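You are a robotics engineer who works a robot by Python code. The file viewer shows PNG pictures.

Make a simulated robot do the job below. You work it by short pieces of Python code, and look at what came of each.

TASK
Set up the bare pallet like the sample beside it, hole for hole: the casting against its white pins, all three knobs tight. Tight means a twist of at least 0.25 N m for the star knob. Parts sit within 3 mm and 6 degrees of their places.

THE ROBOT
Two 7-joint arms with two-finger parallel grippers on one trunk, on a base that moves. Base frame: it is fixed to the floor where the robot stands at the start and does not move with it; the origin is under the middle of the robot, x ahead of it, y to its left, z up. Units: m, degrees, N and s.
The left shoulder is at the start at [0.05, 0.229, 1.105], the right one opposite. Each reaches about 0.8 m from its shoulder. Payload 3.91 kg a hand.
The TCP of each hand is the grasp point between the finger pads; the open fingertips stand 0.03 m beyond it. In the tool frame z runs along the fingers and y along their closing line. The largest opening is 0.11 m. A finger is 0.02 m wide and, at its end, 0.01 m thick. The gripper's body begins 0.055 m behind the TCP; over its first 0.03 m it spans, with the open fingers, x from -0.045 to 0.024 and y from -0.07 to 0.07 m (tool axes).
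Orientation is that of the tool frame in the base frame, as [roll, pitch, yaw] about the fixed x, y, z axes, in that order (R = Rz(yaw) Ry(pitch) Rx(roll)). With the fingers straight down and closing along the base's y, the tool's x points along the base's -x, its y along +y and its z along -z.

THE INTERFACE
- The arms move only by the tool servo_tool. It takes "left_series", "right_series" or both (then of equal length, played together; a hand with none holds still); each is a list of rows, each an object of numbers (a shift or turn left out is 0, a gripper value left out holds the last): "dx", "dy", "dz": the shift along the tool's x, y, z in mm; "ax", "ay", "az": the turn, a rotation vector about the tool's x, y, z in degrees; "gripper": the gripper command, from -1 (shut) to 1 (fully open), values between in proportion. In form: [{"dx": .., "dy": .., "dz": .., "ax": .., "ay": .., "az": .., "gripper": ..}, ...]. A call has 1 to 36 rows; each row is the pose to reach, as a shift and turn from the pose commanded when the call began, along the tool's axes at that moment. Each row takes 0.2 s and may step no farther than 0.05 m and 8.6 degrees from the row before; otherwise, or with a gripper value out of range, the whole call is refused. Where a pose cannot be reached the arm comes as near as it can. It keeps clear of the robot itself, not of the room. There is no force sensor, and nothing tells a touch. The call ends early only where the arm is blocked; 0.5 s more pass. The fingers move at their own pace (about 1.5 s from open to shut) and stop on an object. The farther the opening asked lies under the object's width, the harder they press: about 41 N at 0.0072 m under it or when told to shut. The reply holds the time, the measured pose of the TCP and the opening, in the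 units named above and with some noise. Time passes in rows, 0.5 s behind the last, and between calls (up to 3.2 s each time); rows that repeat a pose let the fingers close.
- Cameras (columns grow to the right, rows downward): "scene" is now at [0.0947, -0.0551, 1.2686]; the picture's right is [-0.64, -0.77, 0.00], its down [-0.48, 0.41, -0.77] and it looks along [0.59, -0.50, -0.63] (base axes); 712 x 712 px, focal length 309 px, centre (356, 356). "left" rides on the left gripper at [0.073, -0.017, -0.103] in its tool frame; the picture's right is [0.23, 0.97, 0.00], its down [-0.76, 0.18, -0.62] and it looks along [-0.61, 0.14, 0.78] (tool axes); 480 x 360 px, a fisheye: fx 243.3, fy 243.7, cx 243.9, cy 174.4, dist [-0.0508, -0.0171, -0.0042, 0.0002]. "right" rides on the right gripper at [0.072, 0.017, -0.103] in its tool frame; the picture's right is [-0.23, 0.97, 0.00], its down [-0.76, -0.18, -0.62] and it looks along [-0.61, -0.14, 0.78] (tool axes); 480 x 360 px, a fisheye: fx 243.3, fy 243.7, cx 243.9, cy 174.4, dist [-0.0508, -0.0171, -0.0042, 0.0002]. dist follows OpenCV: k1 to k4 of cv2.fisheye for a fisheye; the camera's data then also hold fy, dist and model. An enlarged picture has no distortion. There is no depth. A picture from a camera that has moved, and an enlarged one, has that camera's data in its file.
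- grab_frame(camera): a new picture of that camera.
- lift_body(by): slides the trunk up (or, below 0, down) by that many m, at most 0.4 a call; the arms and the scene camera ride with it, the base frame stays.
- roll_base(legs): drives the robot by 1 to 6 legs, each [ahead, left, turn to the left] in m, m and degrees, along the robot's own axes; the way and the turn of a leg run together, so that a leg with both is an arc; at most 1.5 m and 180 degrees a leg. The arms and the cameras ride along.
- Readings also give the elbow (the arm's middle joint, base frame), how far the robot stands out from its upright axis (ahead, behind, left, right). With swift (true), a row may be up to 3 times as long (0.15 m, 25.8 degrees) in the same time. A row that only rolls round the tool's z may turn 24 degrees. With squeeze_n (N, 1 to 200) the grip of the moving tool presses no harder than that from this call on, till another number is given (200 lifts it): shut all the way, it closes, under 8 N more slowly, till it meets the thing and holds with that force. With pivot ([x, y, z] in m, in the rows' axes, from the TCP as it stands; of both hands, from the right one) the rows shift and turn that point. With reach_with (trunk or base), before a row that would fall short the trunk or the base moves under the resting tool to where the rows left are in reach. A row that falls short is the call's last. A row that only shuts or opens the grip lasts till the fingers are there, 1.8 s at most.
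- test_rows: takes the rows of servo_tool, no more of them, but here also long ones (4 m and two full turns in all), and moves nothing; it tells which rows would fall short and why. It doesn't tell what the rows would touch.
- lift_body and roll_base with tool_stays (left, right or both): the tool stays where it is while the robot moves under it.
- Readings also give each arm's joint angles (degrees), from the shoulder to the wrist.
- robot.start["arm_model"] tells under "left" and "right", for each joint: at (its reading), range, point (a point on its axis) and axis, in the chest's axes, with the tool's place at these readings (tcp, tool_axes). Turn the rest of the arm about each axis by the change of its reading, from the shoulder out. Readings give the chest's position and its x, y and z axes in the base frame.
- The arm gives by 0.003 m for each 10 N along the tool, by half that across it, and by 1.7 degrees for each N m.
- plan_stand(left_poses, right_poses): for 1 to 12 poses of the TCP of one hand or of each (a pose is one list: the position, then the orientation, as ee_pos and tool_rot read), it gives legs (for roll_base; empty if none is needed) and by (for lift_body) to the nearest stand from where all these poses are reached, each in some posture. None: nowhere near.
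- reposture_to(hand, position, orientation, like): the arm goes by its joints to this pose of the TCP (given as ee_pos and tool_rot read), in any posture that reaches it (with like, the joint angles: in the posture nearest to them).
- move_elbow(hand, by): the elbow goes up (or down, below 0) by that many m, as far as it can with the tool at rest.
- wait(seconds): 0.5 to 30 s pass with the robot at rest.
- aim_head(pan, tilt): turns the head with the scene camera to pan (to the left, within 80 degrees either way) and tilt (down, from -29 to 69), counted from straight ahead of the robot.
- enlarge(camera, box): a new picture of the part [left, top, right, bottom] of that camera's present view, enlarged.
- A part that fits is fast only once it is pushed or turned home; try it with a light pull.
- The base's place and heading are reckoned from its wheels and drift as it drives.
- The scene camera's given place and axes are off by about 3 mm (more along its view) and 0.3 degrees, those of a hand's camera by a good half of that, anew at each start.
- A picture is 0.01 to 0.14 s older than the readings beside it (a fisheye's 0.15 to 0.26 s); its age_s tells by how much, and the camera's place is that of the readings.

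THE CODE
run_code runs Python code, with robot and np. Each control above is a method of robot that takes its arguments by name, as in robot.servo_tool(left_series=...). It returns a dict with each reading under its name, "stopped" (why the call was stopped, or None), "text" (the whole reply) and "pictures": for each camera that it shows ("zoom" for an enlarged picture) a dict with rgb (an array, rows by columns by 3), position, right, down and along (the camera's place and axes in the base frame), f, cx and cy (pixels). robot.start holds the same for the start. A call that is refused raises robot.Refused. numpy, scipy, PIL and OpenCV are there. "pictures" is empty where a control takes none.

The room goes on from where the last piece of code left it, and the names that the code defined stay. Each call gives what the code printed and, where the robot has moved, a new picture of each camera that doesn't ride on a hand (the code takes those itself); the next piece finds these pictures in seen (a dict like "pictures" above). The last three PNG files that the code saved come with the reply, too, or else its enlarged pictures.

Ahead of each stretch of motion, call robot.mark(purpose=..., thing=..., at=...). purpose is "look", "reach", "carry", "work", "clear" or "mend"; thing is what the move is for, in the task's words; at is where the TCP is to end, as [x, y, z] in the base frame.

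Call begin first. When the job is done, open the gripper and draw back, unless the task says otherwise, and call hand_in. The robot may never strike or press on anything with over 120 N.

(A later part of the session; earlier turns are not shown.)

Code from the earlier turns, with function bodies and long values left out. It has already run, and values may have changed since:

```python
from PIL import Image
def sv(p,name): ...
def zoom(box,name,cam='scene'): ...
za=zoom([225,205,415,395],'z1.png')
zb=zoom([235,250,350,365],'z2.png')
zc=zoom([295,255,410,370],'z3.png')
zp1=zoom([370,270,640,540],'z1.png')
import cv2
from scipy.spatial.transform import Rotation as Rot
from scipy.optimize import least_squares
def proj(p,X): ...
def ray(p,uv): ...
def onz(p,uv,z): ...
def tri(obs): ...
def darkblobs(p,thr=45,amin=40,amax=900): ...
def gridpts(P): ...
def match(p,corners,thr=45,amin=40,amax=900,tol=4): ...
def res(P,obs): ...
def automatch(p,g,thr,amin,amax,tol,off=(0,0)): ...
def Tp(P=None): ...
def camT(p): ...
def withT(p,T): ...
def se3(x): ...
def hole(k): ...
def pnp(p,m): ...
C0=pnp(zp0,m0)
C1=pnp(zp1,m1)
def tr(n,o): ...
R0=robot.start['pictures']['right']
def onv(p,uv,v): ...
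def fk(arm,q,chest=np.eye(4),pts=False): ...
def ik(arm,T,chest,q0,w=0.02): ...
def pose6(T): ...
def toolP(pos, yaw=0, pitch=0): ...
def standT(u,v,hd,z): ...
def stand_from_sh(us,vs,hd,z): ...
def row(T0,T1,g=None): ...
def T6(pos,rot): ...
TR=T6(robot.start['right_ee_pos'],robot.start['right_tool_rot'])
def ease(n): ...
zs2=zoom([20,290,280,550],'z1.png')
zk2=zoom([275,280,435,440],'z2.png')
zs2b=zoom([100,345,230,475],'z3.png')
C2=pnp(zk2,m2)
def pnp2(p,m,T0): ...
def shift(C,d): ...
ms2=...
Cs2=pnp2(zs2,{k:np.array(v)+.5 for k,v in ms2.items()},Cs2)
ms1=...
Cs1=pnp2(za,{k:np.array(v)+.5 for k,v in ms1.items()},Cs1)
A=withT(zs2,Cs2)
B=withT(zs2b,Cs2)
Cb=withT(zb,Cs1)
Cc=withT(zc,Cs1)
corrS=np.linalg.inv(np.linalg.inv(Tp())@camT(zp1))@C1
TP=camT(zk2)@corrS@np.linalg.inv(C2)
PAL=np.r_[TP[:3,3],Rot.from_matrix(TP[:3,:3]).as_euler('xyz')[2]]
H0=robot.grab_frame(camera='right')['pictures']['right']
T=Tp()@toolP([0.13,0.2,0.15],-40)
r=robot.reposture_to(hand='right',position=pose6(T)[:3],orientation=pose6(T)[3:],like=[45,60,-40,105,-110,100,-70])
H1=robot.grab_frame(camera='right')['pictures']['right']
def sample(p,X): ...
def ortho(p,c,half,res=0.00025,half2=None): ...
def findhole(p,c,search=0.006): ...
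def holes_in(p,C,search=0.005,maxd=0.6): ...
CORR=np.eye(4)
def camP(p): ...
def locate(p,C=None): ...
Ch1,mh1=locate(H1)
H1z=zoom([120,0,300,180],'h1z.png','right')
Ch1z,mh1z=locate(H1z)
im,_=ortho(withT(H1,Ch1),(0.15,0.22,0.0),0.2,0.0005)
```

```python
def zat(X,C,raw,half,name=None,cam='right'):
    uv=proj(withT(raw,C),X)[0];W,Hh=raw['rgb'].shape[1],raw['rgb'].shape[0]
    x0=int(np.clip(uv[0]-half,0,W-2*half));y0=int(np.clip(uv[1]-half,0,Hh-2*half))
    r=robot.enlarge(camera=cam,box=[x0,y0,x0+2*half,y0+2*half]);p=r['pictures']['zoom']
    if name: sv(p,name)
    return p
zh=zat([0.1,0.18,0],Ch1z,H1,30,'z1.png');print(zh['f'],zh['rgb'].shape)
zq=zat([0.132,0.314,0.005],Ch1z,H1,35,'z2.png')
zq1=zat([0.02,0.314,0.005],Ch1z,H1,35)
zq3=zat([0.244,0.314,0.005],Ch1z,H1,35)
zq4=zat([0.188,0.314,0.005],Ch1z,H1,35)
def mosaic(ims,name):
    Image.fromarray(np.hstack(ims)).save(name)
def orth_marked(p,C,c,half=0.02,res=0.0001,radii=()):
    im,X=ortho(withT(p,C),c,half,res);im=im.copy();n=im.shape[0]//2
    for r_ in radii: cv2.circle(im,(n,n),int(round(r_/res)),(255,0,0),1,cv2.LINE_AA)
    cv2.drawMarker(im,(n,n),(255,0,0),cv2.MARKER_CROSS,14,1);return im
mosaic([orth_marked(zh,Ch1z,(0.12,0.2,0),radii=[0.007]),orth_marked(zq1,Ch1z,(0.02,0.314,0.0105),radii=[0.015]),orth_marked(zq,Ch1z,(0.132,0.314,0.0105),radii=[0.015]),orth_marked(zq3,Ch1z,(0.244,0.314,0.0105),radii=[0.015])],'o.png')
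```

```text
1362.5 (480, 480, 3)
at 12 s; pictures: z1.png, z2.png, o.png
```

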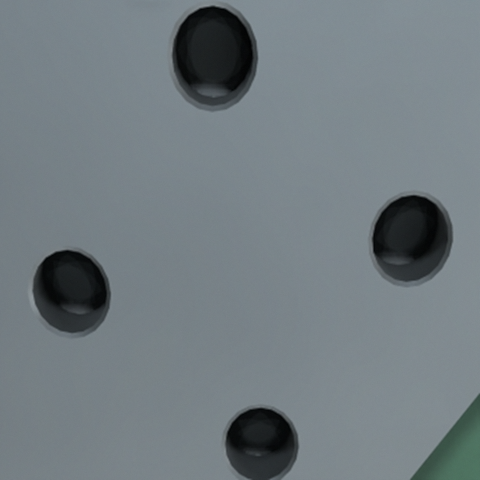

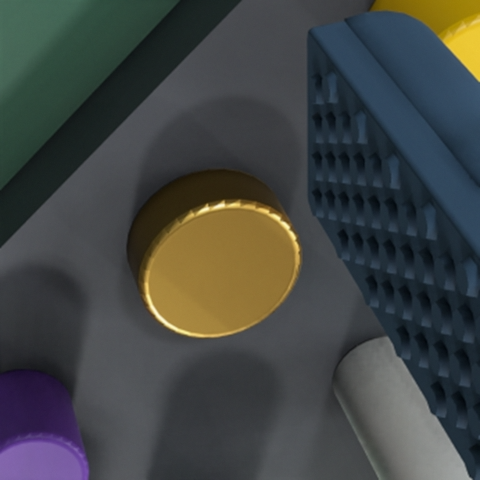

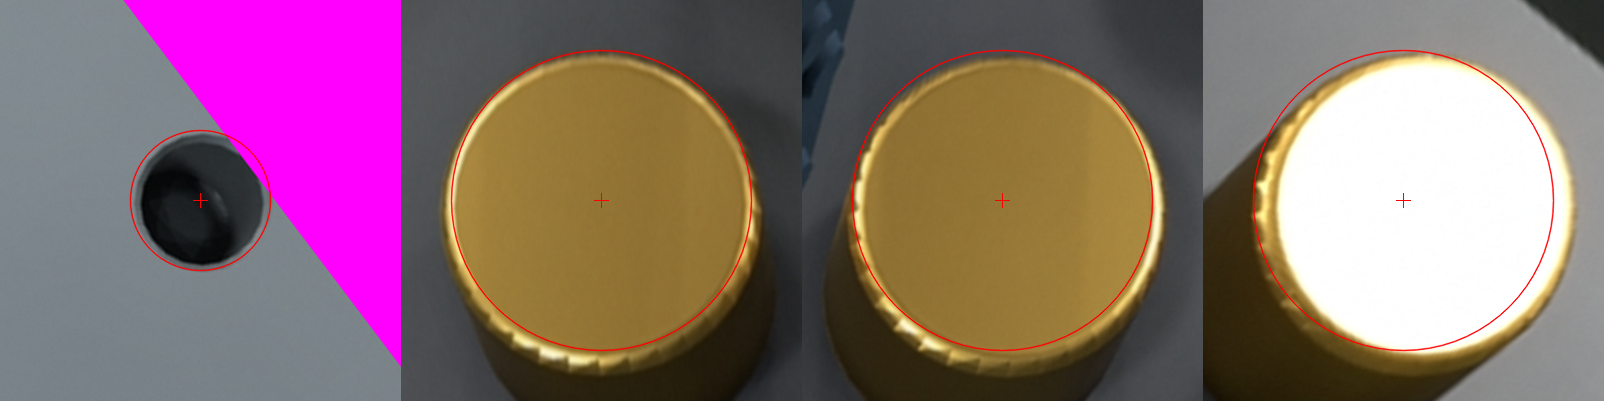

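```python
def hole(k): return np.array([k[1]*0.04,k[0]*0.04,-0.0007])
MOUNT=np.linalg.inv(T6(r['right_ee_pos'],r['right_tool_rot']))@camT(H1) if 'right_ee_pos' in r else None
Ms=[np.linalg.inv(T6([0.633,-0.1904,0.9716],[-180,0,116.3]))@camT(H1),np.linalg.inv(T6([0.4943,-0.1116,1.2669],[180,0,-168.7]))@camT(H0),np.linalg.inv(TR)@camT(R0)]
for M in Ms: print(M[:3].ravel())
MOUNT=np.eye(4);MOUNT[:3,3]=np.mean([M[:3,3] for M in Ms],0);MOUNT[:3,:3]=Rot.from_matrix([M[:3,:3] for M in Ms]).mean().as_matrix()
fing110=[zoom([120,125,190,195],'f1.png','right'),zoom([305,90,375,160],'f2.png','right')]
from scipy.spatial.transform import Slerp
def path(Ts,vmax=0.04,wmax=7.5,acc=0.012,rad=0.02,vend=None):
    # Ts: list of 4x4 poses (first = start). rounded corners, smooth speed. returns list of poses, one per row
    P=[T[:3,3] for T in Ts];Rs=Rot.from_matrix([T[:3,:3] for T in Ts])
    L=[max(np.linalg.norm(P[i+1]-P[i]),np.degrees((Rs[i].inv()*Rs[i+1]).magnitude())*vmax/wmax,1e-6) for i in range(len(P)-1)]
    S=np.r_[0,np.cumsum(L)];P=np.array(P);sl=Slerp(S,Rs)
    lin=lambda s:np.array([np.interp(s,S,P[:,k]) for k in range(3)])
    def pos(s):
        for i in range(1,len(S)-1):
            rr=min(rad,L[i-1]/2,L[i]/2)
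            if abs(s-S[i])<rr:
                t=(s-S[i]+rr)/(2*rr);return (1-t)**2*lin(S[i]-rr)+2*t*(1-t)*P[i]+t*t*lin(S[i]+rr)
        return lin(s)
    ss=np.linspace(0,S[-1],2001);v=np.minimum(vmax,np.minimum(np.sqrt(2*acc*ss),np.sqrt(2*acc*(S[-1]-ss))))
    tt=np.r_[0,np.cumsum(np.diff(ss)/((v[1:]+v[:-1])/2))];n=max(1,int(np.ceil(tt[-1])))
    out=[]
    for s in np.interp(np.arange(1,n+1)/n*tt[-1],tt,ss):
        T=np.eye(4);T[:3,3]=pos(s);T[:3,:3]=sl(min(s,S[-1])).as_matrix();out.append(T)
    return out
def gcmd(w): return float(np.clip(w/0.055-1,-1,1))
RACK=dict(pad1=(0.0203,0.312,0.012),pad2=(0.1323,0.312,0.012),pad3=(0.2443,0.312,0.012),yellow=(0.0763,0.312,0.026),purple=(0.1883,0.312,0.021),pin1=(0.0203,0.368,0.058),pin2=(0.1323,0.368,0.058),pin3=(0.2443,0.368,0.058),blue=(0.0763,0.368,0.042),green=(0.1883,0.368,0.031))
Tnow=np.linalg.inv(Tp())@camT(H1)@np.linalg.inv(MOUNT);print(Tnow)
for n,seq in dict(a=[(0.02,0.312,0.08),(0.02,0.312,0.032),(0.02,0.312,0.08),(0.08,0.12,0.07),(0.08,0.12,0.032)],
  b=[(0.132,0.312,0.032),(0.16,0.2,0.09),(0.16,0.04,0.08),(0.16,0.04,0.032),(0.16,0.04,0.08),(0.244,0.312,0.032)],
  c=[(0.188,0.312,0.035),(0.1,0.12,0.12),(0.04,0,0.075),(0.04,0,0.035),(0.04,0,0.075),(0.076,0.368,0.12),(0.076,0.368,0.05)],
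  d=[(0.076,0.368,0.05),(0.24,0.15,0.14),(0.24,0.04,0.12),(0.24,0.04,0.05),(0.24,0.04,0.12),(0.188,0.368,0.04),(0.32,0.12,0.04)],
  e=[(0.02,0.368,0.12),(0.02,0.368,0.06),(0.12,0.08,0.13),(0.244,0.368,0.12),(0.244,0.368,0.06)]).items():
    print(n,robot.test_rows(right_series=[row(Tnow,toolP(x,-40)) for x in seq])['text'])
```

```text
[-0.2265 -0.761  -0.608   0.0725  0.974  -0.1765 -0.142   0.0181  0.0007 -0.6243  0.7812 -0.1034]
[-0.2298 -0.7618 -0.6057  0.0717  0.9732 -0.1797 -0.1431  0.0167  0.0002 -0.6224  0.7827 -0.1026]
[-0.227  -0.7628 -0.6055  0.0737  0.9739 -0.1784 -0.1403  0.0155 -0.001  -0.6215  0.7834 -0.1049]
[[-0.6406 -0.7679  0.0021  0.1286]
 [-0.7679  0.6406  0.0006  0.2001]
 [-0.0018 -0.0012 -1.      0.1491]
 [ 0.      0.      0.      1.    ]]
a every row is in reach
b every row is in reach
c every row is in reach
d every row is in reach
e every row is in reach
at 12 s; pictures: scene, f1.png, f2.png
```

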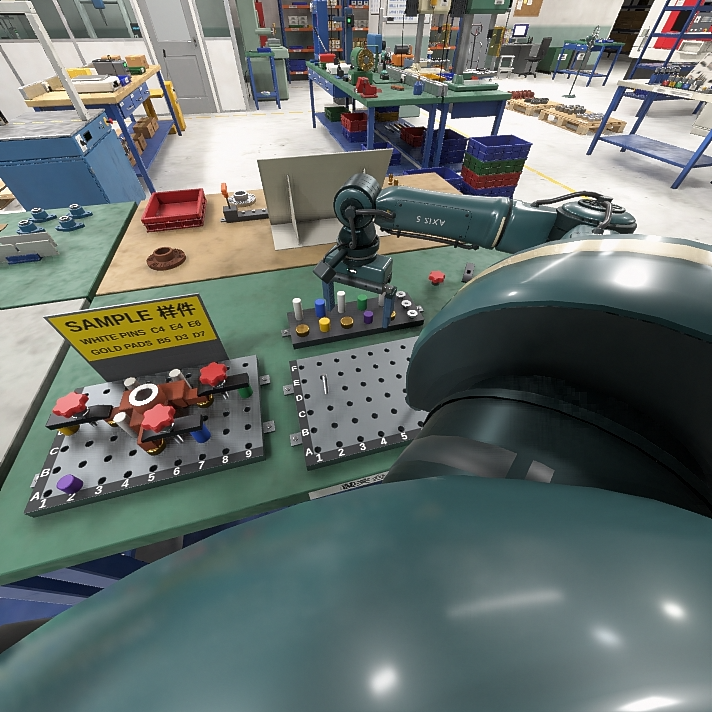

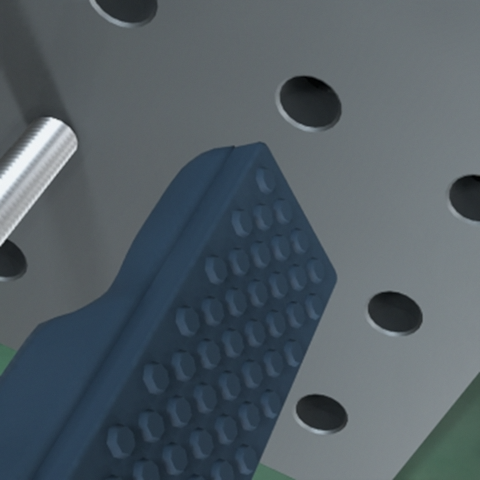

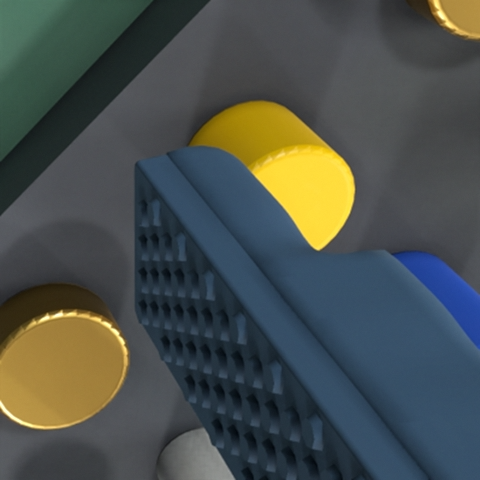

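```python
M=MOUNT.copy();M[:3,3]=[0.072,0.017,-0.103]
def pnpm(obs,T0,quiet=False):
    def f(x):
        T=T0@se3(x);return np.concatenate([((proj(withT(p,T),[hole(k) for k in m])-np.array(list(m.values())))*(500/p['f'])).ravel() for p,m in obs if m])
    s=least_squares(f,np.zeros(6),loss='soft_l1',f_scale=0.2)
    return T0@se3(s.x),np.median(abs(s.fun))
def raw(name=None):
    p=robot.grab_frame(camera='right')['pictures']['right']
    if name: sv(p,name)
    return p
TILES=[[160,0,320,160],[20,0,180,160],[300,0,460,160],[160,90,330,260],[10,100,170,260],[310,60,470,220]]
def loc(C,quiet=False):
    ps=[robot.enlarge(camera='right',box=b)['pictures']['zoom'] for b in TILES]
    obs=[(p,holes_in(p,C,0.005,0.42)[0]) for p in ps];n=sum(len(m) for p,m in obs)
    if n<5: print('few holes',n);return None,obs
    C1_,md=pnpm(obs,C)
    obs=[(p,holes_in(p,C1_,0.0015,0.42)[0]) for p in ps]
    # drop outliers
    obs=[(p,{k:uv for k,uv in m.items() if np.linalg.norm(onz(withT(p,C1_),uv,-0.0007)-hole(k))<0.0008}) for p,m in obs]
    C1_,md=pnpm(obs,C1_)
    ks=set().union(*[m.keys() for p,m in obs])
    if not quiet: print('holes',len(ks),'med px',round(md,3))
    return C1_,obs
def desc(T):
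    R0_=toolP([0,0,0])[:3,:3];e=Rot.from_matrix(T[:3,:3]@R0_.T).as_euler('zyx',degrees=True)
    return 'pos mm %s yaw %.2f tilt v %.2f u %.2f'%((T[:3,3]*1e3).round(2),e[0],e[1],e[2])
Ch1f,ob1=loc(Ch1z);Tc=Ch1f@np.linalg.inv(M);print(desc(Tc))
Tcb=Tp()@toolP([0.13,0.2,0.15],-40)   # commanded pose in the base frame
LOG=[(Tcb.copy(),Ch1f,camT(H1))]
def run(poses,grip=None,extra=0,**kw):
    global Tc,Tcb,last
    poses=list(poses)+[poses[-1]]*extra
    gs=grip if isinstance(grip,(list,tuple)) else [grip]*len(poses)
    rows=[row(Tc,T,None if g is None else gcmd(g)) for T,g in zip(poses,gs)]
    last=robot.servo_tool(right_series=rows,**kw)
    D=np.linalg.inv(Tc)@poses[-1];Tc=poses[-1].copy();Tcb=Tcb@D
    Tm=T6(last['right_ee_pos'],last['right_tool_rot']);E=np.linalg.inv(Tcb)@Tm
    print('rows',len(rows),'stopped',last['stopped'],'| read-cmd (tool) mm',(E[:3,3]*1e3).round(1),'deg',np.degrees(Rot.from_matrix(E[:3,:3]).as_rotvec()).round(2),'open',last['right_opening'],'q',last['right_joint angles'],'chest z',last['chest position'][2])
    return last
def go(wps,grip=None,extra=0,pk={},**kw): return run(path([Tc]+list(wps),**pk),grip,extra,**kw)
def mark(purpose,thing,T): robot.mark(purpose=purpose,thing=thing,at=[float(x) for x in (Tp()@T)[:3,3]])
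T=toolP([0.0203,0.312,0.052],-40);mark('reach','gold pad',T)
go([toolP([0.0203,0.312,0.085],-40),T],grip=0.046)
H2=raw('h.png')
Ch2,ob2=loc(Tc@M)
if Ch2 is not None: print(desc(Ch2@np.linalg.inv(M)))
fing46=zoom([170,90,300,220],'f1.png','right')
```

```text
holes 40 med px 0.214
pos mm [126.31 199.16 150.63] yaw -39.68 tilt v -0.10 u 0.16
rows 9 stopped None | read-cmd (tool) mm [ 1.2  2.7 -0.2] deg [-0.03  0.01 -0.01] open 0.046 q [51.2, 45.1, -45.8, 65.3, -119.5, 91.2, -95.2] chest z 1.2006
holes 4 med px 0.09
pos mm [ 19.59 311.31  51.85] yaw -40.15 tilt v -0.26 u 0.07
at 14 s; pictures: scene, h.png, f1.png
```

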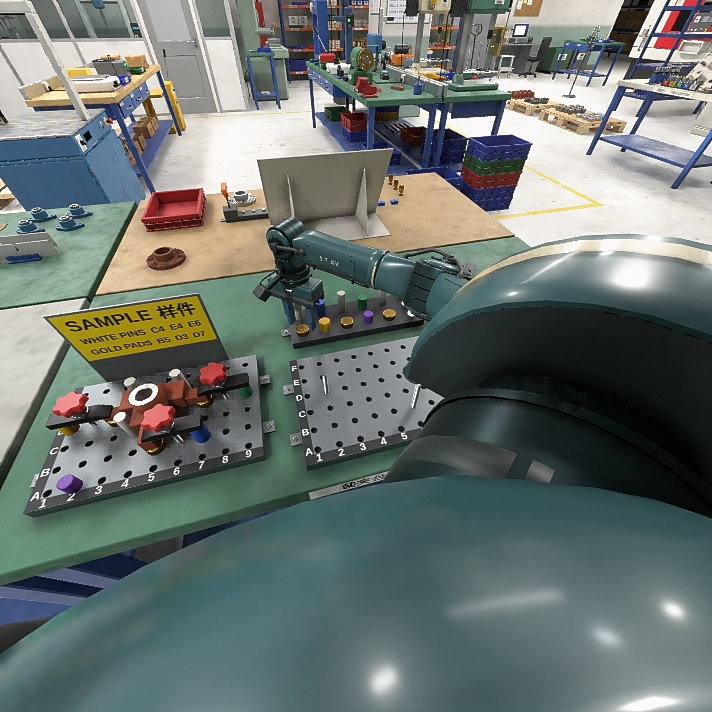

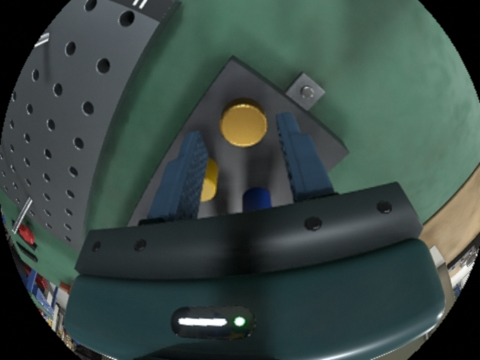

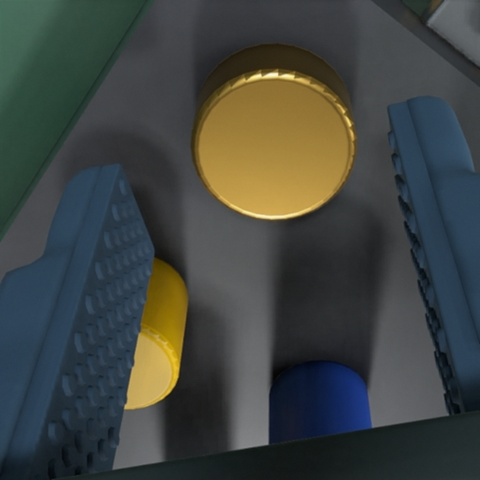

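```python
for p,m in ob1:
    if m:
        e=np.array([onz(withT(p,Ch1f),uv,-0.0007)-hole(k) for k,uv in m.items()])*1e3
        print(round(p['f']),p['cx'],p['cy'],p['rgb'].shape,len(m),e.mean(0)[:2].round(2),e.std(0)[:2].round(2))
mosaic([p['rgb'] for p,m in ob2[:3]],'t.png');print([(round(p['f']),list(m)) for p,m in ob2])
fa=zoom([180,120,220,160],'fa.png','right');fb=zoom([262,102,302,142],'fb.png','right')
mosaic([fa['rgb'],fb['rgb']],'f.png')
```

```text
517 253.0 510.3 (480, 480, 3) 15 [ 0.01 -0.15] [0.08 0.04]
230 493.8 493.8 (480, 480, 3) 27 [-0.03  0.05] [0.1  0.08]
230 -14.1 493.8 (480, 480, 3) 4 [ 0.16 -0.08] [0.08 0.02]
620 236.3 238.0 (480, 480, 3) 6 [ 0.16 -0.03] [0.15 0.04]
174 371.9 107.8 (480, 480, 3) 16 [-0.03  0.16] [0.17 0.09]
194 63.3 416.3 (480, 480, 3) 16 [0.05 0.07] [0.08 0.1 ]
[(517, []), (230, [(4, 1), (5, 0), (5, 1), (5, 2)]), (230, []), (620, []), (174, [(5, 2)]), (194, [])]
at 14 s; pictures: fa.png, fb.png, f.png
```

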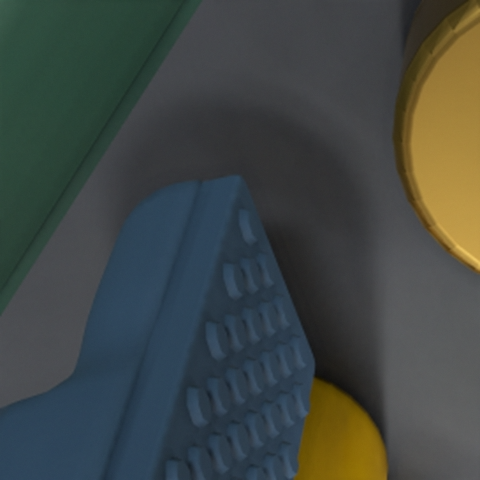

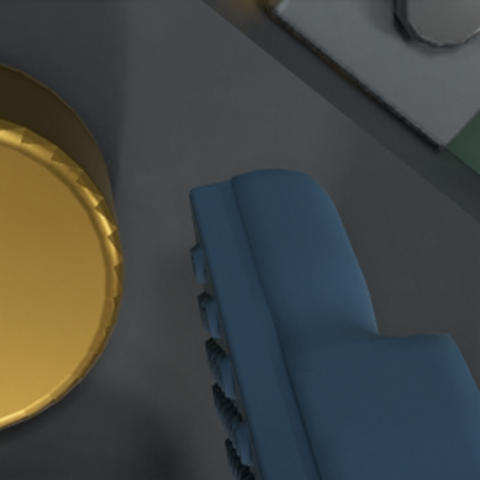

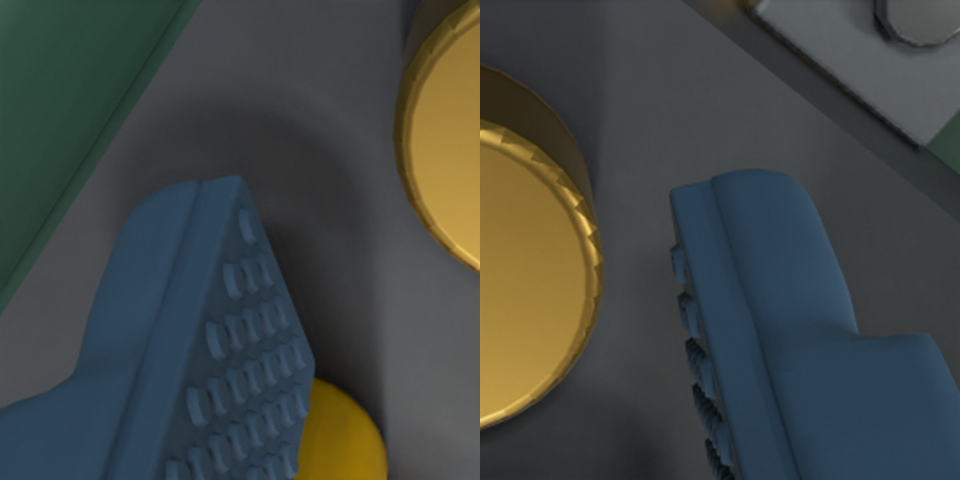

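```python
fo=[(fing110[0],(263,142),1,-1,0.11),(fa,(241,176),1,-1,0.046),(fing110[1],(136,163),1,1,0.11),(fb,(190,189),1,1,0.046),(fing110[0],(337,277),-1,-1,0.11),(fa,(315,365),-1,-1,0.046),(fing110[1],(136,314),-1,1,0.11)]
def ff(x):
    Mx=M.copy();Mx[:3,3]=x[:3];Mx[:3,:3]=M[:3,:3]@Rot.from_rotvec(x[5:8]).as_matrix();o=[]
    for p,uv,sx,sy,w in fo:
        o.append((proj(withT(p,Mx),[sx*x[3],sy*(w/2+x[4]),0.03])[0]-uv)/p['f']*0.16/0.00015)
    return np.r_[np.concatenate(o),x[5:8]/np.radians(0.15)]
s_=least_squares(ff,[0.072,0.017,-0.103,0.009,0,0,0,0]);print(s_.x[:5]*1e3,np.degrees(s_.x[5:]),s_.fun.round(1))
J=s_.jac;print('sd',np.sqrt(np.diag(np.linalg.inv(J.T@J)))[:5]*1e3)
def loc(C,quiet=False,ts=110,maxd=0.40,search=0.004):
    R_=raw();q=withT(R_,C);ks=[(a,b) for a in range(6) for b in range(9)]
    uv=proj(q,[hole(k) for k in ks]);d=np.linalg.norm(np.array([hole(k) for k in ks])-C[:3,3],axis=1)
    vis=[i for i in range(54) if 8<uv[i,0]<472 and 8<uv[i,1]<262-0.19*(uv[i,0]-75) and d[i]<maxd and np.hypot(uv[i,0]-244,uv[i,1]-174)<232]
    vis.sort(key=lambda i:d[i]);ps=[];done=set()
    for i in vis:
        if i in done: continue
        best=None
        for ox in (-30,0,30):
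            for oy in (-30,0,30):
                x0=int(np.clip(uv[i,0]+ox-ts/2,0,480-ts));y0=int(np.clip(uv[i,1]+oy-ts/2,0,360-ts))
                cov={j for j in vis if x0+14<uv[j,0]<x0+ts-14 and y0+14<uv[j,1]<y0+ts-14}-done
                if best is None or len(cov)>len(best[0]): best=(cov,x0,y0)
        cov,x0,y0=best;done|=cov|{i}
        if cov: ps.append(robot.enlarge(camera='right',box=[x0,y0,x0+ts,y0+ts])['pictures']['zoom'])
    obs=[(p,holes_in(p,C,search,maxd)[0]) for p in ps];n=len(set().union(*[m.keys() for p,m in obs])) if obs else 0
    if n<4: print('few holes',n);return None,obs
    C1_,md=pnpm(obs,C)
    obs=[(p,holes_in(p,C1_,0.001,maxd)[0]) for p in ps]
    obs=[(p,{k:uv for k,uv in m.items() if np.linalg.norm(onz(withT(p,C1_),uv,-0.0007)-hole(k))<0.0007}) for p,m in obs]
    C1_,md=pnpm(obs,C1_)
    ks=set().union(*[m.keys() for p,m in obs])
    if not quiet: print('tiles',len(ps),'holes',len(ks),'med px',round(md,3))
    return C1_,obs
Ch2,ob2=loc(Tc@M);print(desc(Ch2@np.linalg.inv(M)))
mosaic([orth_marked(fing46,Ch2,RACK['pad1'],radii=[0.015]),orth_marked(fing46,Tc@M,RACK['pad1'],radii=[0.015])],'o.png')
```

```text
[  72.5908   18.9128 -102.6521    9.6957    1.0484] [-0.0046  0.053  -0.0391] [ 0.4 -0.2 -0.3 -0.6 -0.1 -0.4 -0.2  1.1  0.2  0.5 -0.4 -0.1  0.4 -0.2 -0.   0.4 -0.3]
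sd [0.4289 0.3868 0.4988 0.0694 0.1553]
tiles 5 holes 4 med px 0.27
pos mm [ 19.7  311.37  51.94] yaw -40.21 tilt v -0.22 u 0.04
at 14 s; pictures: o.png
```

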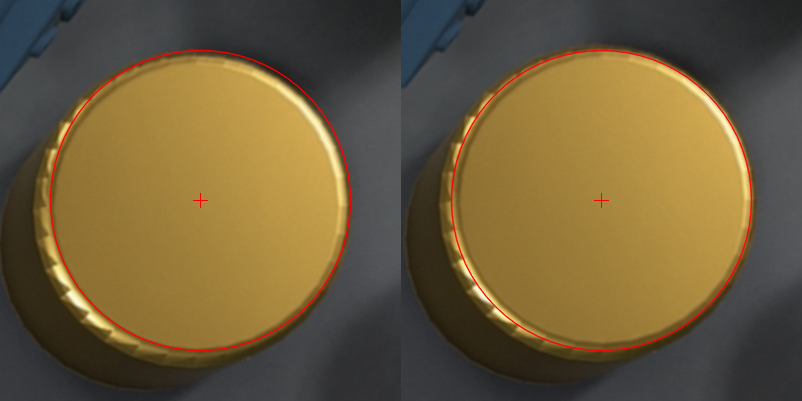

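```python
Mn=M.copy();Mn[:3,3]=s_.x[:3];Mn[:3,:3]=M[:3,:3]@Rot.from_rotvec(s_.x[5:8]).as_matrix()
Tc=Tc@M@np.linalg.inv(Mn);M=Mn;print(desc(Tc))
from scipy.ndimage import map_coordinates,gaussian_filter
def topfit(p,C,c,R,f=0.0012,span=105,win=0.002,show=True):
    c=np.array([c[0],c[1],c[2]-f]);res=0.0001
    im,X=ortho(withT(p,C),c,R+0.006,res);g=gaussian_filter(im.astype(float),(1.2,1.2,0));n=im.shape[0]//2
    far=np.arctan2(c[1]-C[1,3],c[0]-C[0,3]);th=far+np.radians(np.arange(-span,span+1,3.));cx=cy=0.;r0=R/res
    for it,w in enumerate([win/res,8,4]):
        rr=np.arange(r0-w,r0+w,0.5)
        pr=np.stack([map_coordinates(g[...,k],[n-cy-np.outer(np.sin(th),rr),n+cx+np.outer(np.cos(th),rr)],order=1) for k in range(3)],-1)
        gr=np.linalg.norm(np.gradient(np.log(pr+25),axis=1),axis=2);Rr=rr[gr.argmax(1)]
        A_=np.c_[np.ones(len(th)),np.cos(th),np.sin(th)]
        so=least_squares(lambda x:np.r_[A_@x-Rr,0.7*(x[0]-R/res)],[r0,0,0],loss='cauchy',f_scale=1.5);r0=so.x[0];cx+=so.x[1];cy+=so.x[2]
    im=im.copy();cv2.circle(im,(int((n+cx)*16),int((n-cy)*16)),int(r0*16),(255,0,0),1,cv2.LINE_AA,4)
    return np.array([c[0]+cx*res,c[1]+cy*res,c[2]+f]),r0*res,np.median(abs(so.fun))*res,im
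X,R_,e,im=topfit(fing46,Tc@M,RACK['pad1'],0.016);print(X,R_,e)
T=toolP([X[0],X[1],0.032],-40)
P=path([Tc,T],acc=0.008);run(P+[T],grip=[0.046]*len(P)+[0])
g1=zoom([190,85,300,195],None,'right');Tg=Tc.copy()
X1,R_,e,im1=topfit(g1,Tc@M,RACK['pad1'],0.016,span=60);print(X1,R_,e)
T=toolP([X[0],X[1],0.064],-40);mark('carry','gold pad',toolP([0.08,0.12,0.032],-40))
go([T],pk=dict(acc=0.005))
g2=zoom([190,85,300,195],None,'right')
X2,R_,e,im2=topfit(g2,Tg@M,RACK['pad1'],0.016,span=60);print(X2,R_,e)
mosaic([im,im1,im2],'o.png');mosaic([g1['rgb'],g2['rgb']],'g.png')
zz=zoom([275,290,335,350],'s.png')
```

```text
pos mm [ 22.2  311.13  52.34] yaw -40.06 tilt v -0.01 u -0.02
[0.0208 0.3124 0.012 ] 0.015279883976464308 4.153097289716641e-05
rows 5 stopped None | read-cmd (tool) mm [1.  0.5 0.2] deg [-0.01  0.02  0.06] open 0.0307 q [50.4, 43.8, -46.6, 62.4, -120.1, 88.4, -96.4] chest z 1.2006
Traceback (most recent call last):
  File "code27", line 20, in <module>
    g1=zoom([190,85,300,195],None,'right');Tg=Tc.copy()
  File "code2", line 5, in zoom
    p=r['pictures']['zoom']; sv(p,name); return p
                             ~~^^^^^^^^
  File "code1", line 6, in sv
    Image.fromarray(p['rgb'].astype(np.uint8)).save(name)
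    ~~~~~~~~~~~~~~~~~~~~~~~~~~~~~~~~~~~~~~~~~~~~~~~^^^^^^
ValueError: unknown file extension:
at 16 s; pictures: scene, 138_zoom.png
```

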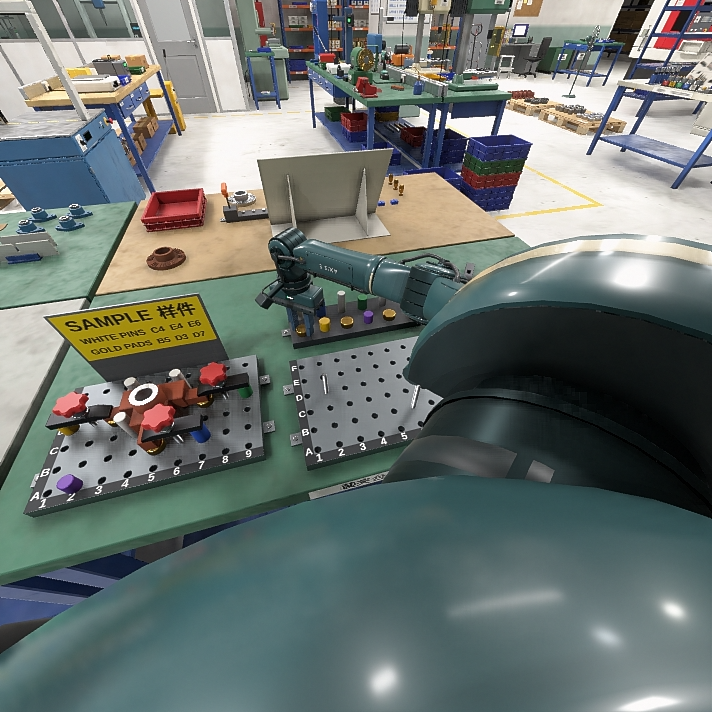

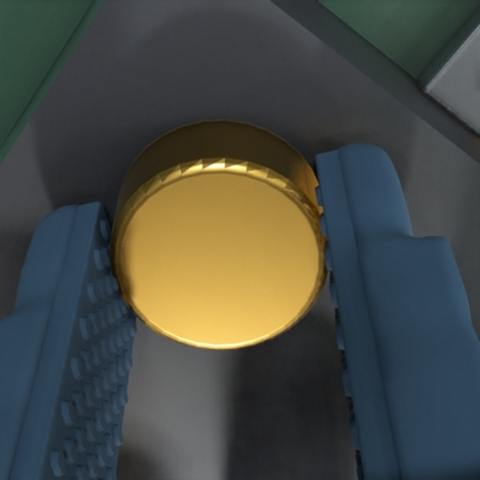

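```python
def zoom(box,name=None,cam='scene'):
    p=robot.enlarge(camera=cam,box=[int(b) for b in box])['pictures']['zoom']
    if name: sv(p,name)
    return p
g1=zoom([190,85,300,195],None,'right');Tg=Tc.copy()
X1,R_,e,im1=topfit(g1,Tc@M,RACK['pad1'],0.016,span=60);print(X1,R_,e)
T=toolP([X[0],X[1],0.064],-40);mark('carry','gold pad',toolP([0.08,0.12,0.032],-40))
go([T],pk=dict(acc=0.005))
g2=zoom([190,85,300,195],None,'right')
X2,R_,e,im2=topfit(g2,Tg@M,RACK['pad1'],0.016,span=60);print(X2,R_,e)
mosaic([im,im1,im2],'o.png');mosaic([g1['rgb'],g2['rgb']],'g.png')
zz=zoom([275,290,335,350],'s.png')
```

```text
[0.0207 0.3122 0.012 ] 0.015266532905468538 4.9496370746470574e-05
rows 6 stopped None | read-cmd (tool) mm [0.7 1.9 0.5] deg [0.09 0.02 0.06] open 0.0307 q [52.6, 45.5, -46.2, 65.6, -118.9, 92.4, -95.0] chest z 1.2006
[0.02  0.312 0.012] 0.015890073082332173 4.307369444561999e-05
at 18 s; pictures: scene, o.png, g.png, s.png
```

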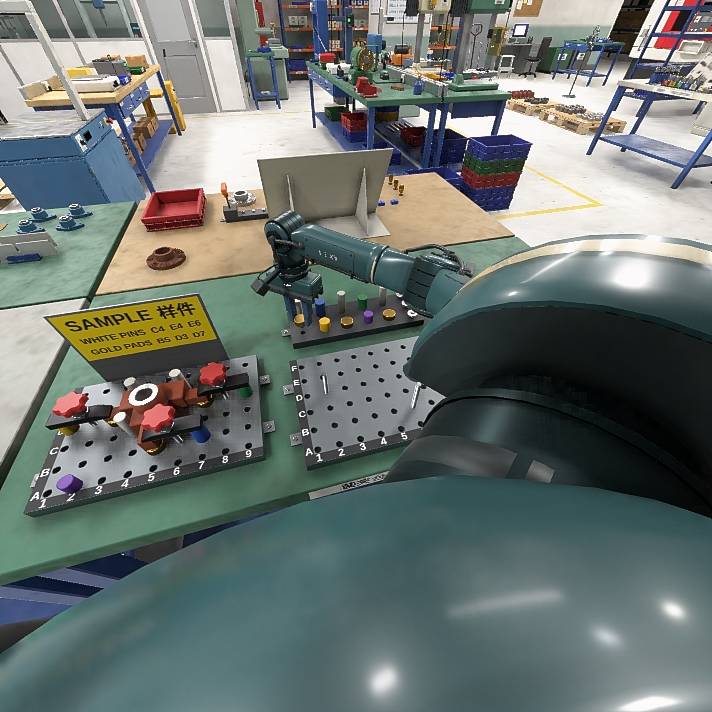

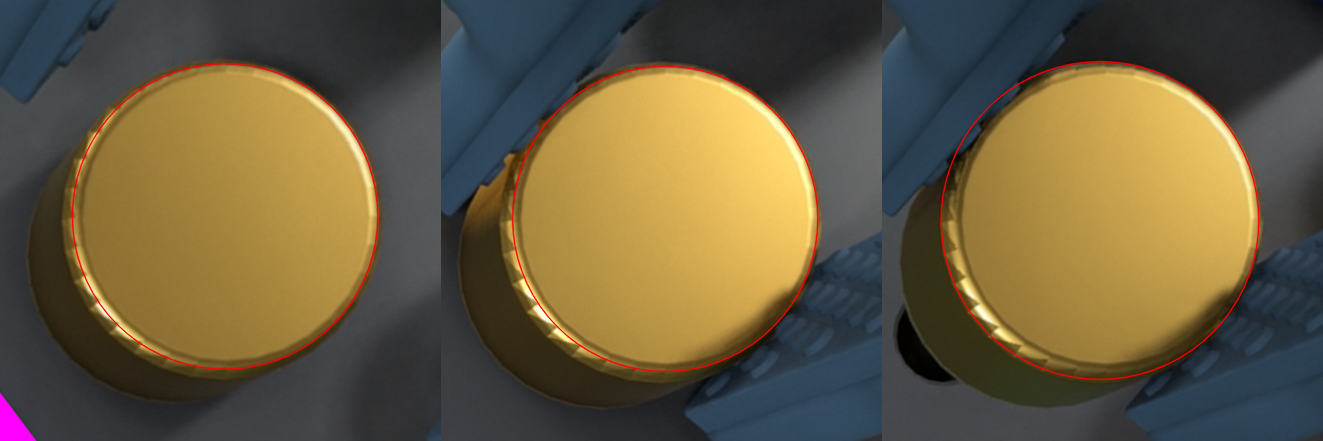

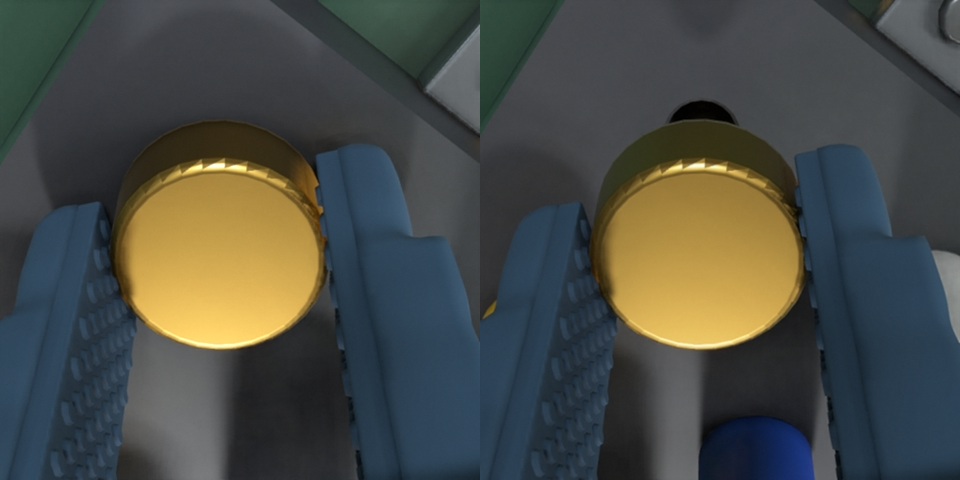

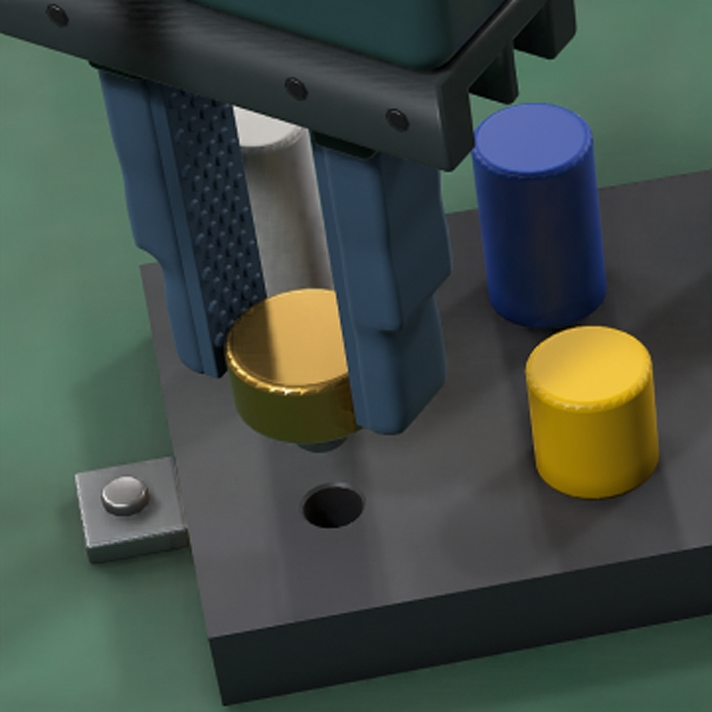

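```python
YAW=-40
def intool(T,X): return (np.linalg.inv(T)@np.r_[X,1])[:3]
off=intool(Tg,[0.0203,0.3119,0.0]);print(off*1e3)   # part's seat centre in tool frame
def above(k,off,h,yaw=None):
    T=toolP([0,0,0],YAW if yaw is None else yaw);T[:3,3]=np.array([k[1]*0.04,k[0]*0.04,h])-T[:3,:3]@off;return T
def H(s): return ('ABCDEF'.index(s[0]),int(s[1])-1)
go([above(H('D3'),off,0.034),above(H('D3'),off,0.018)])
Cx,ob=loc(Tc@M);Tv=Cx@np.linalg.inv(M);print(desc(Tc));print(desc(Tv));LOG.append((Tcb.copy(),Cx,camT(raw('h.png'))))
print('seat at',(Tv@np.r_[off,1])[:3]*1e3)
zz=zoom([310,350,380,420],'s.png')
```

```text
[ 0.6843  0.0325 32.    ]
rows 9 stopped None | read-cmd (tool) mm [-0.4 -0.7  2.3] deg [0.09 0.02 0.06] open 0.0307 q [22.5, 72.3, -41.3, 118.3, -112.7, 82.7, -65.4] chest z 1.1993
tiles 13 holes 21 med px 0.226
pos mm [ 80.46 120.5   50.  ] yaw -40.00 tilt v 0.00 u -0.00
pos mm [ 82.15 121.64  54.62] yaw -40.31 tilt v 0.15 u -0.26
seat at [ 81.596  120.9888  22.6236]
at 20 s; pictures: scene, h.png, s.png
```

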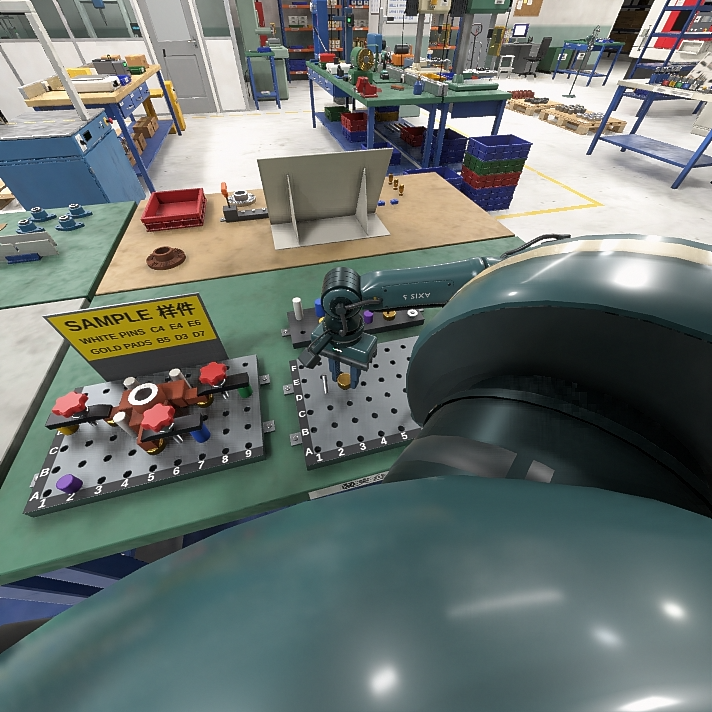

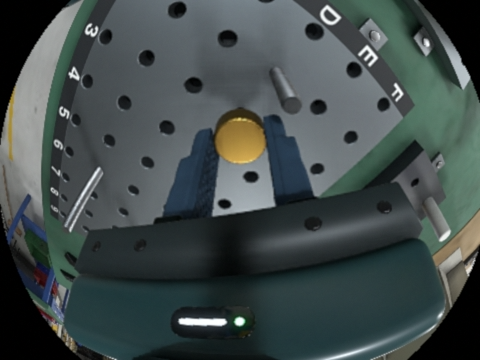

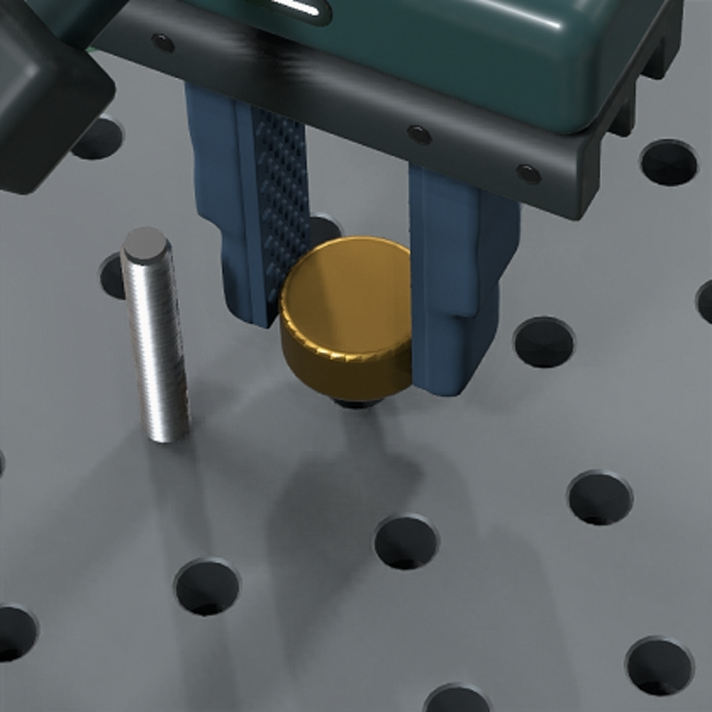

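```python
Cx2,ob=loc(Cx);print(desc(Cx2@np.linalg.inv(M)))
for p,m in ob:
    if m:
        e=np.array([onz(withT(p,Cx2),uv,-0.0007)-hole(k) for k,uv in m.items()])*1e3
        print(round(p['f']),list(m),e[:,:2].round(2).tolist(),p['age_s'])
print(last['text'])
for Tb,C,Cr in LOG:
    print('cmd',np.round(pose6(Tb@M@np.linalg.inv(C)),4),'read',np.round(pose6(Cr@np.linalg.inv(MOUNT)@M@np.linalg.inv(C)),4))
print(PAL)
zs=zoom([280,335,420,475]);Cs,ms=locate(zs,C2);print(C2[:3,3],Cs[:3,3],camT(zs)[:3,3],camT(zk2)[:3,3])
q=withT(zz,Cs)
tr('pad top',[(q,(357,296)),(withT(g2,Cx2),(221,257))])
```

```text
tiles 14 holes 21 med px 0.257
pos mm [ 82.14 121.61  54.64] yaw -40.29 tilt v 0.16 u -0.23
633 [(1, 1), (1, 2), (2, 1), (2, 2)] [[-0.11, -0.13], [0.01, -0.1], [-0.14, -0.05], [0.0, -0.05]] 0.247
490 [(1, 1), (1, 2), (2, 2)] [[-0.1, -0.12], [0.01, -0.07], [0.01, -0.03]] 0.247
574 [(4, 0)] [[0.11, -0.14]] 0.247
934 [(4, 1), (4, 3), (5, 2)] [[-0.03, -0.13], [0.14, 0.12], [-0.1, -0.23]] 0.247
251 [(1, 1), (1, 2), (1, 3)] [[-0.12, -0.14], [-0.02, 0.0], [-0.02, 0.01]] 0.247
747 [(1, 3), (2, 3), (2, 4), (2, 5)] [[0.07, -0.09], [0.01, -0.03], [-0.04, -0.02], [-0.08, -0.03]] 0.247
985 [(4, 3), (4, 4)] [[0.09, 0.11], [0.11, 0.12]] 0.247
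880 [(5, 1), (5, 2)] [[-0.01, -0.37], [-0.14, -0.34]] 0.247
532 [(4, 0), (4, 1)] [[0.11, -0.15], [-0.01, -0.16]] 0.247
112 [(0, 1), (0, 2), (1, 0), (1, 1), (1, 2), (1, 3), (2, 0), (2, 1), (2, 2), (2, 3), (2, 4), (3, 0), (4, 0), (4, 1), (4, 3), (5, 0), (5, 1), (5, 2)] [[-0.03, 0.03], [-0.03, 0.15], [0.03, -0.14], [-0.01, 0.09], [-0.03, 0.28], [-0.08, 0.35], [0.01, 0.03], [-0.21, 0.2], [0.03, 0.22], [0.04, 0.28], [-0.07, 0.53], [0.19, 0.21], [0.18, 0.26], [-0.04, 0.29], [0.24, 0.55], [0.14, 0.22], [-0.07, 0.15], [-0.14, 0.22]] 0.247
1000 [(4, 3), (4, 4)] [[0.09, 0.06], [0.07, 0.06]] 0.247
483 [(1, 4), (2, 5)] [[0.03, -0.06], [-0.13, 0.02]] 0.247
619 [(2, 5)] [[-0.12, 0.01]] 0.247
time_s: 19.7
left_ee_pos: [0.4102, 0.4681, 1.2306]
left_tool_rot: [-180.0, 0.0, -168.8]
left_opening: 0.1101
left_joint angles: [124.2, 65.2, -80.3, 122.8, -53.2, 114.3, -112.9]
left_elbow: [0.2431, 0.683, 1.2838]
right_ee_pos: [0.5815, -0.1167, 0.8693]
right_tool_rot: [-179.9, -0.2, 115.9]
right_opening: 0.0307
right_joint angles: [22.5, 72.3, -41.3, 118.3, -112.7, 82.7, -65.4]
right_elbow: [0.377, -0.3334, 1.1071]
right joints allow a turn about the tool's z of: [260.0, -100.0]
trunk travel left (down, up): [-0.42, 0.083]
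robot x, y, heading: [0.1742, 0.1579, 10.8]
stands out: [0.406, 0.295, 0.566, 0.59]
chest position: [0.1757, 0.1556, 1.1993]
chest axes: [[0.9811, 0.1933, 0.0], [-0.1933, 0.9811, 0.0001], [0.0, -0.0001, 1.0]]
head pan, tilt: [-49.9, 47.9]
cmd [   0.5046    0.0069    0.8221   -0.1458    0.1069 -114.044 ] read [   0.5046    0.0075    0.8209   -0.1097   -0.0117 -113.8801]
cmd [   0.5038    0.0081    0.8167    0.1196   -0.0415 -113.7377] read [   0.5035    0.0077    0.8171    0.1043   -0.1838 -113.8907]
[ 0.5031  0.0082  0.8224 -1.986 ]
Traceback (most recent call last):
  File "code21", line 53, in locate
    m,rad=holes_in(p,C);C2_=pnp2(p,m,C);m,rad=holes_in(p,C2_,0.002);C2_=pnp2(p,m,C);print('n',len(m),'r',np.median(rad).round(2));return C2_,m
                            ~~~~^^^^^^^
  File "code18", line 26, in pnp2
    s=least_squares(lambda x:(proj(withT(p,T0@se3(x)),X)-U).ravel(),np.zeros(6),loss='soft_l1',f_scale=0.3)
  File "code18", line 26, in <lambda>
    s=least_squares(lambda x:(proj(withT(p,T0@se3(x)),X)-U).ravel(),np.zeros(6),loss='soft_l1',f_scale=0.3)
                              ~~~~^^^^^^^^^^^^^^^^^^^^^^
  File "code5", line 9, in proj
    X=np.atleast_2d(np.array(X,float)); d=X-p['position']
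                                          ~^~~~~~~~~~~~~~
ValueError: operands could not be broadcast together with shapes (1,0) (3,)
at 20 s; pictures: 176_zoom.png, 177_zoom.png, 178_zoom.png
```

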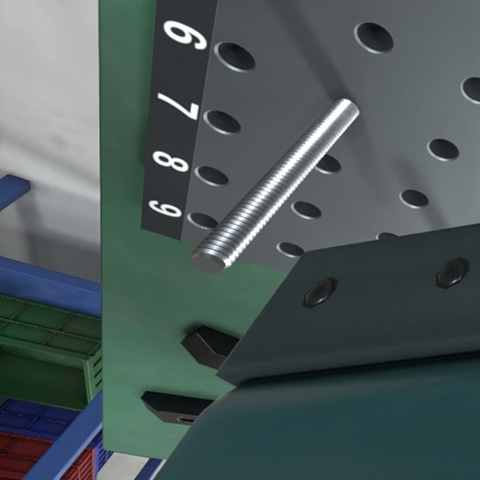

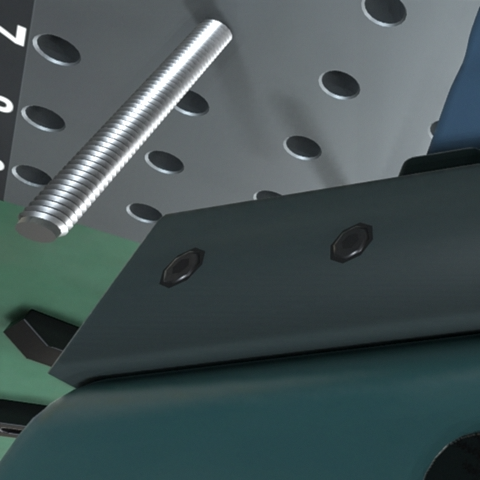

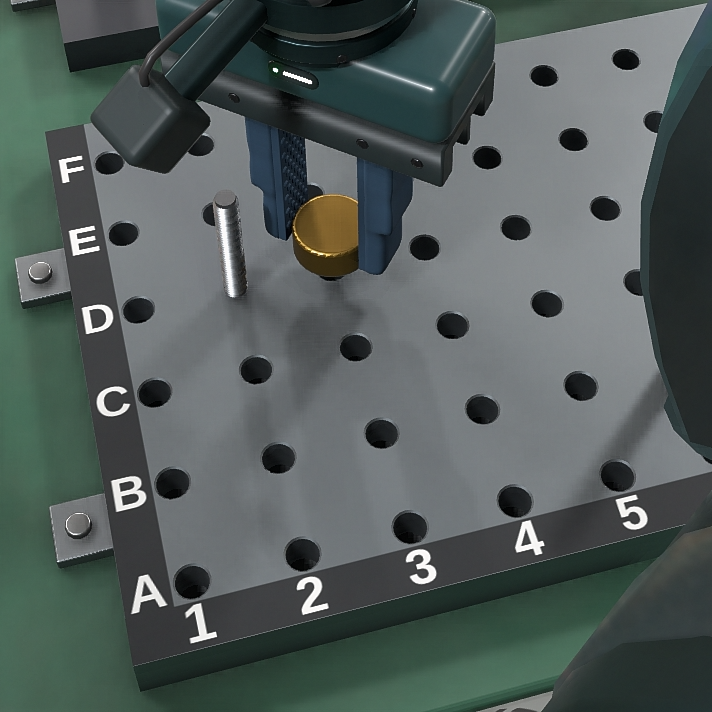

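```python
ms=holes_in(zs,C2,0.005,1.0)[0];Cs,md=pnpm([(zs,ms)],C2);print(len(ms),md,C2[:3,3],Cs[:3,3])
q=withT(zz,Cs);print(proj(q,[[0.0816,0.121,0.0346],[0.08,0.12,0.030],[0.08,0.12,0]]))
g3=zoom([190,85,300,195],None,'right')
mosaic([orth_marked(zz,Cs,(0.0816,0.121,0.0346),radii=[0.0148]),orth_marked(zz,Cs,(0.08,0.12,0.030),radii=[0.0148]),orth_marked(g3,Cx2,(0.0816,0.121,0.0346),radii=[0.0148])],'o.png')
print(fk('right',last['right_joint angles'])[:3,3],fk('right',[33.1, 79.6, -34.1, 108.3, -98.4, 92.3, -81.2])[:3,3])
```

```text
14 0.03462877690280444 [ 0.0014 -0.2566  0.5254] [ 0.0019 -0.2549  0.5255]
[[359.0806 272.8052]
 [353.0343 292.58  ]
 [356.8619 381.8427]]
[ 0.3458 -0.3459 -0.3283] [ 0.3823 -0.4285 -0.2286]
at 20 s; pictures: o.png
```

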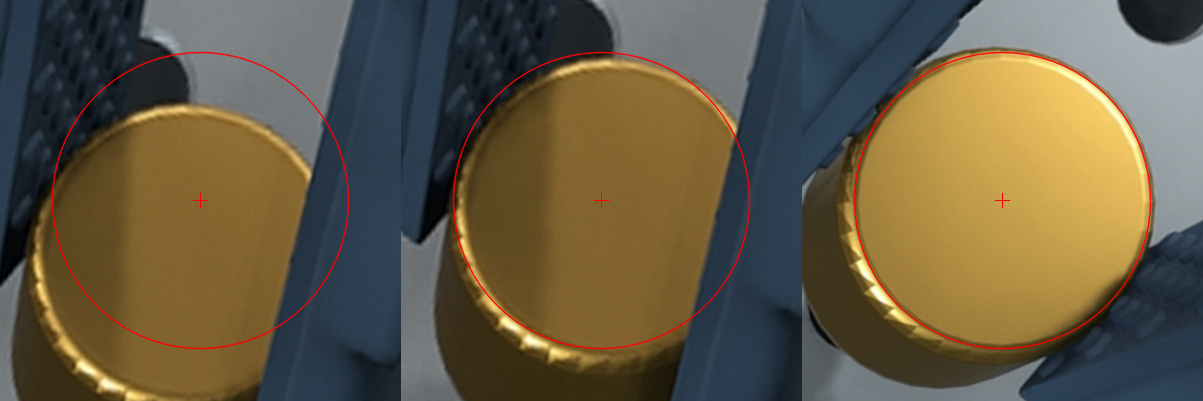

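```python
w=robot.wait(seconds=0.5);print(w['time_s'],w['right_ee_pos'],w['right_joint angles'])
Cx3,ob=loc(Cx);print(desc(Cx3@np.linalg.inv(M)),ob[0][0]['age_s'])
print(desc(Tc))
```

```text
20.2 [0.5817, -0.1168, 0.8695] [22.5, 72.3, -41.3, 118.2, -112.7, 82.8, -65.4]
tiles 14 holes 18 med px 0.261
pos mm [ 81.94 120.66  49.2 ] yaw -40.31 tilt v 0.20 u -0.19 0.223
pos mm [ 80.46 120.5   50.  ] yaw -40.00 tilt v 0.00 u -0.00
at 20 s; pictures: scene, 193_zoom.png, 194_zoom.png, 195_zoom.png
```

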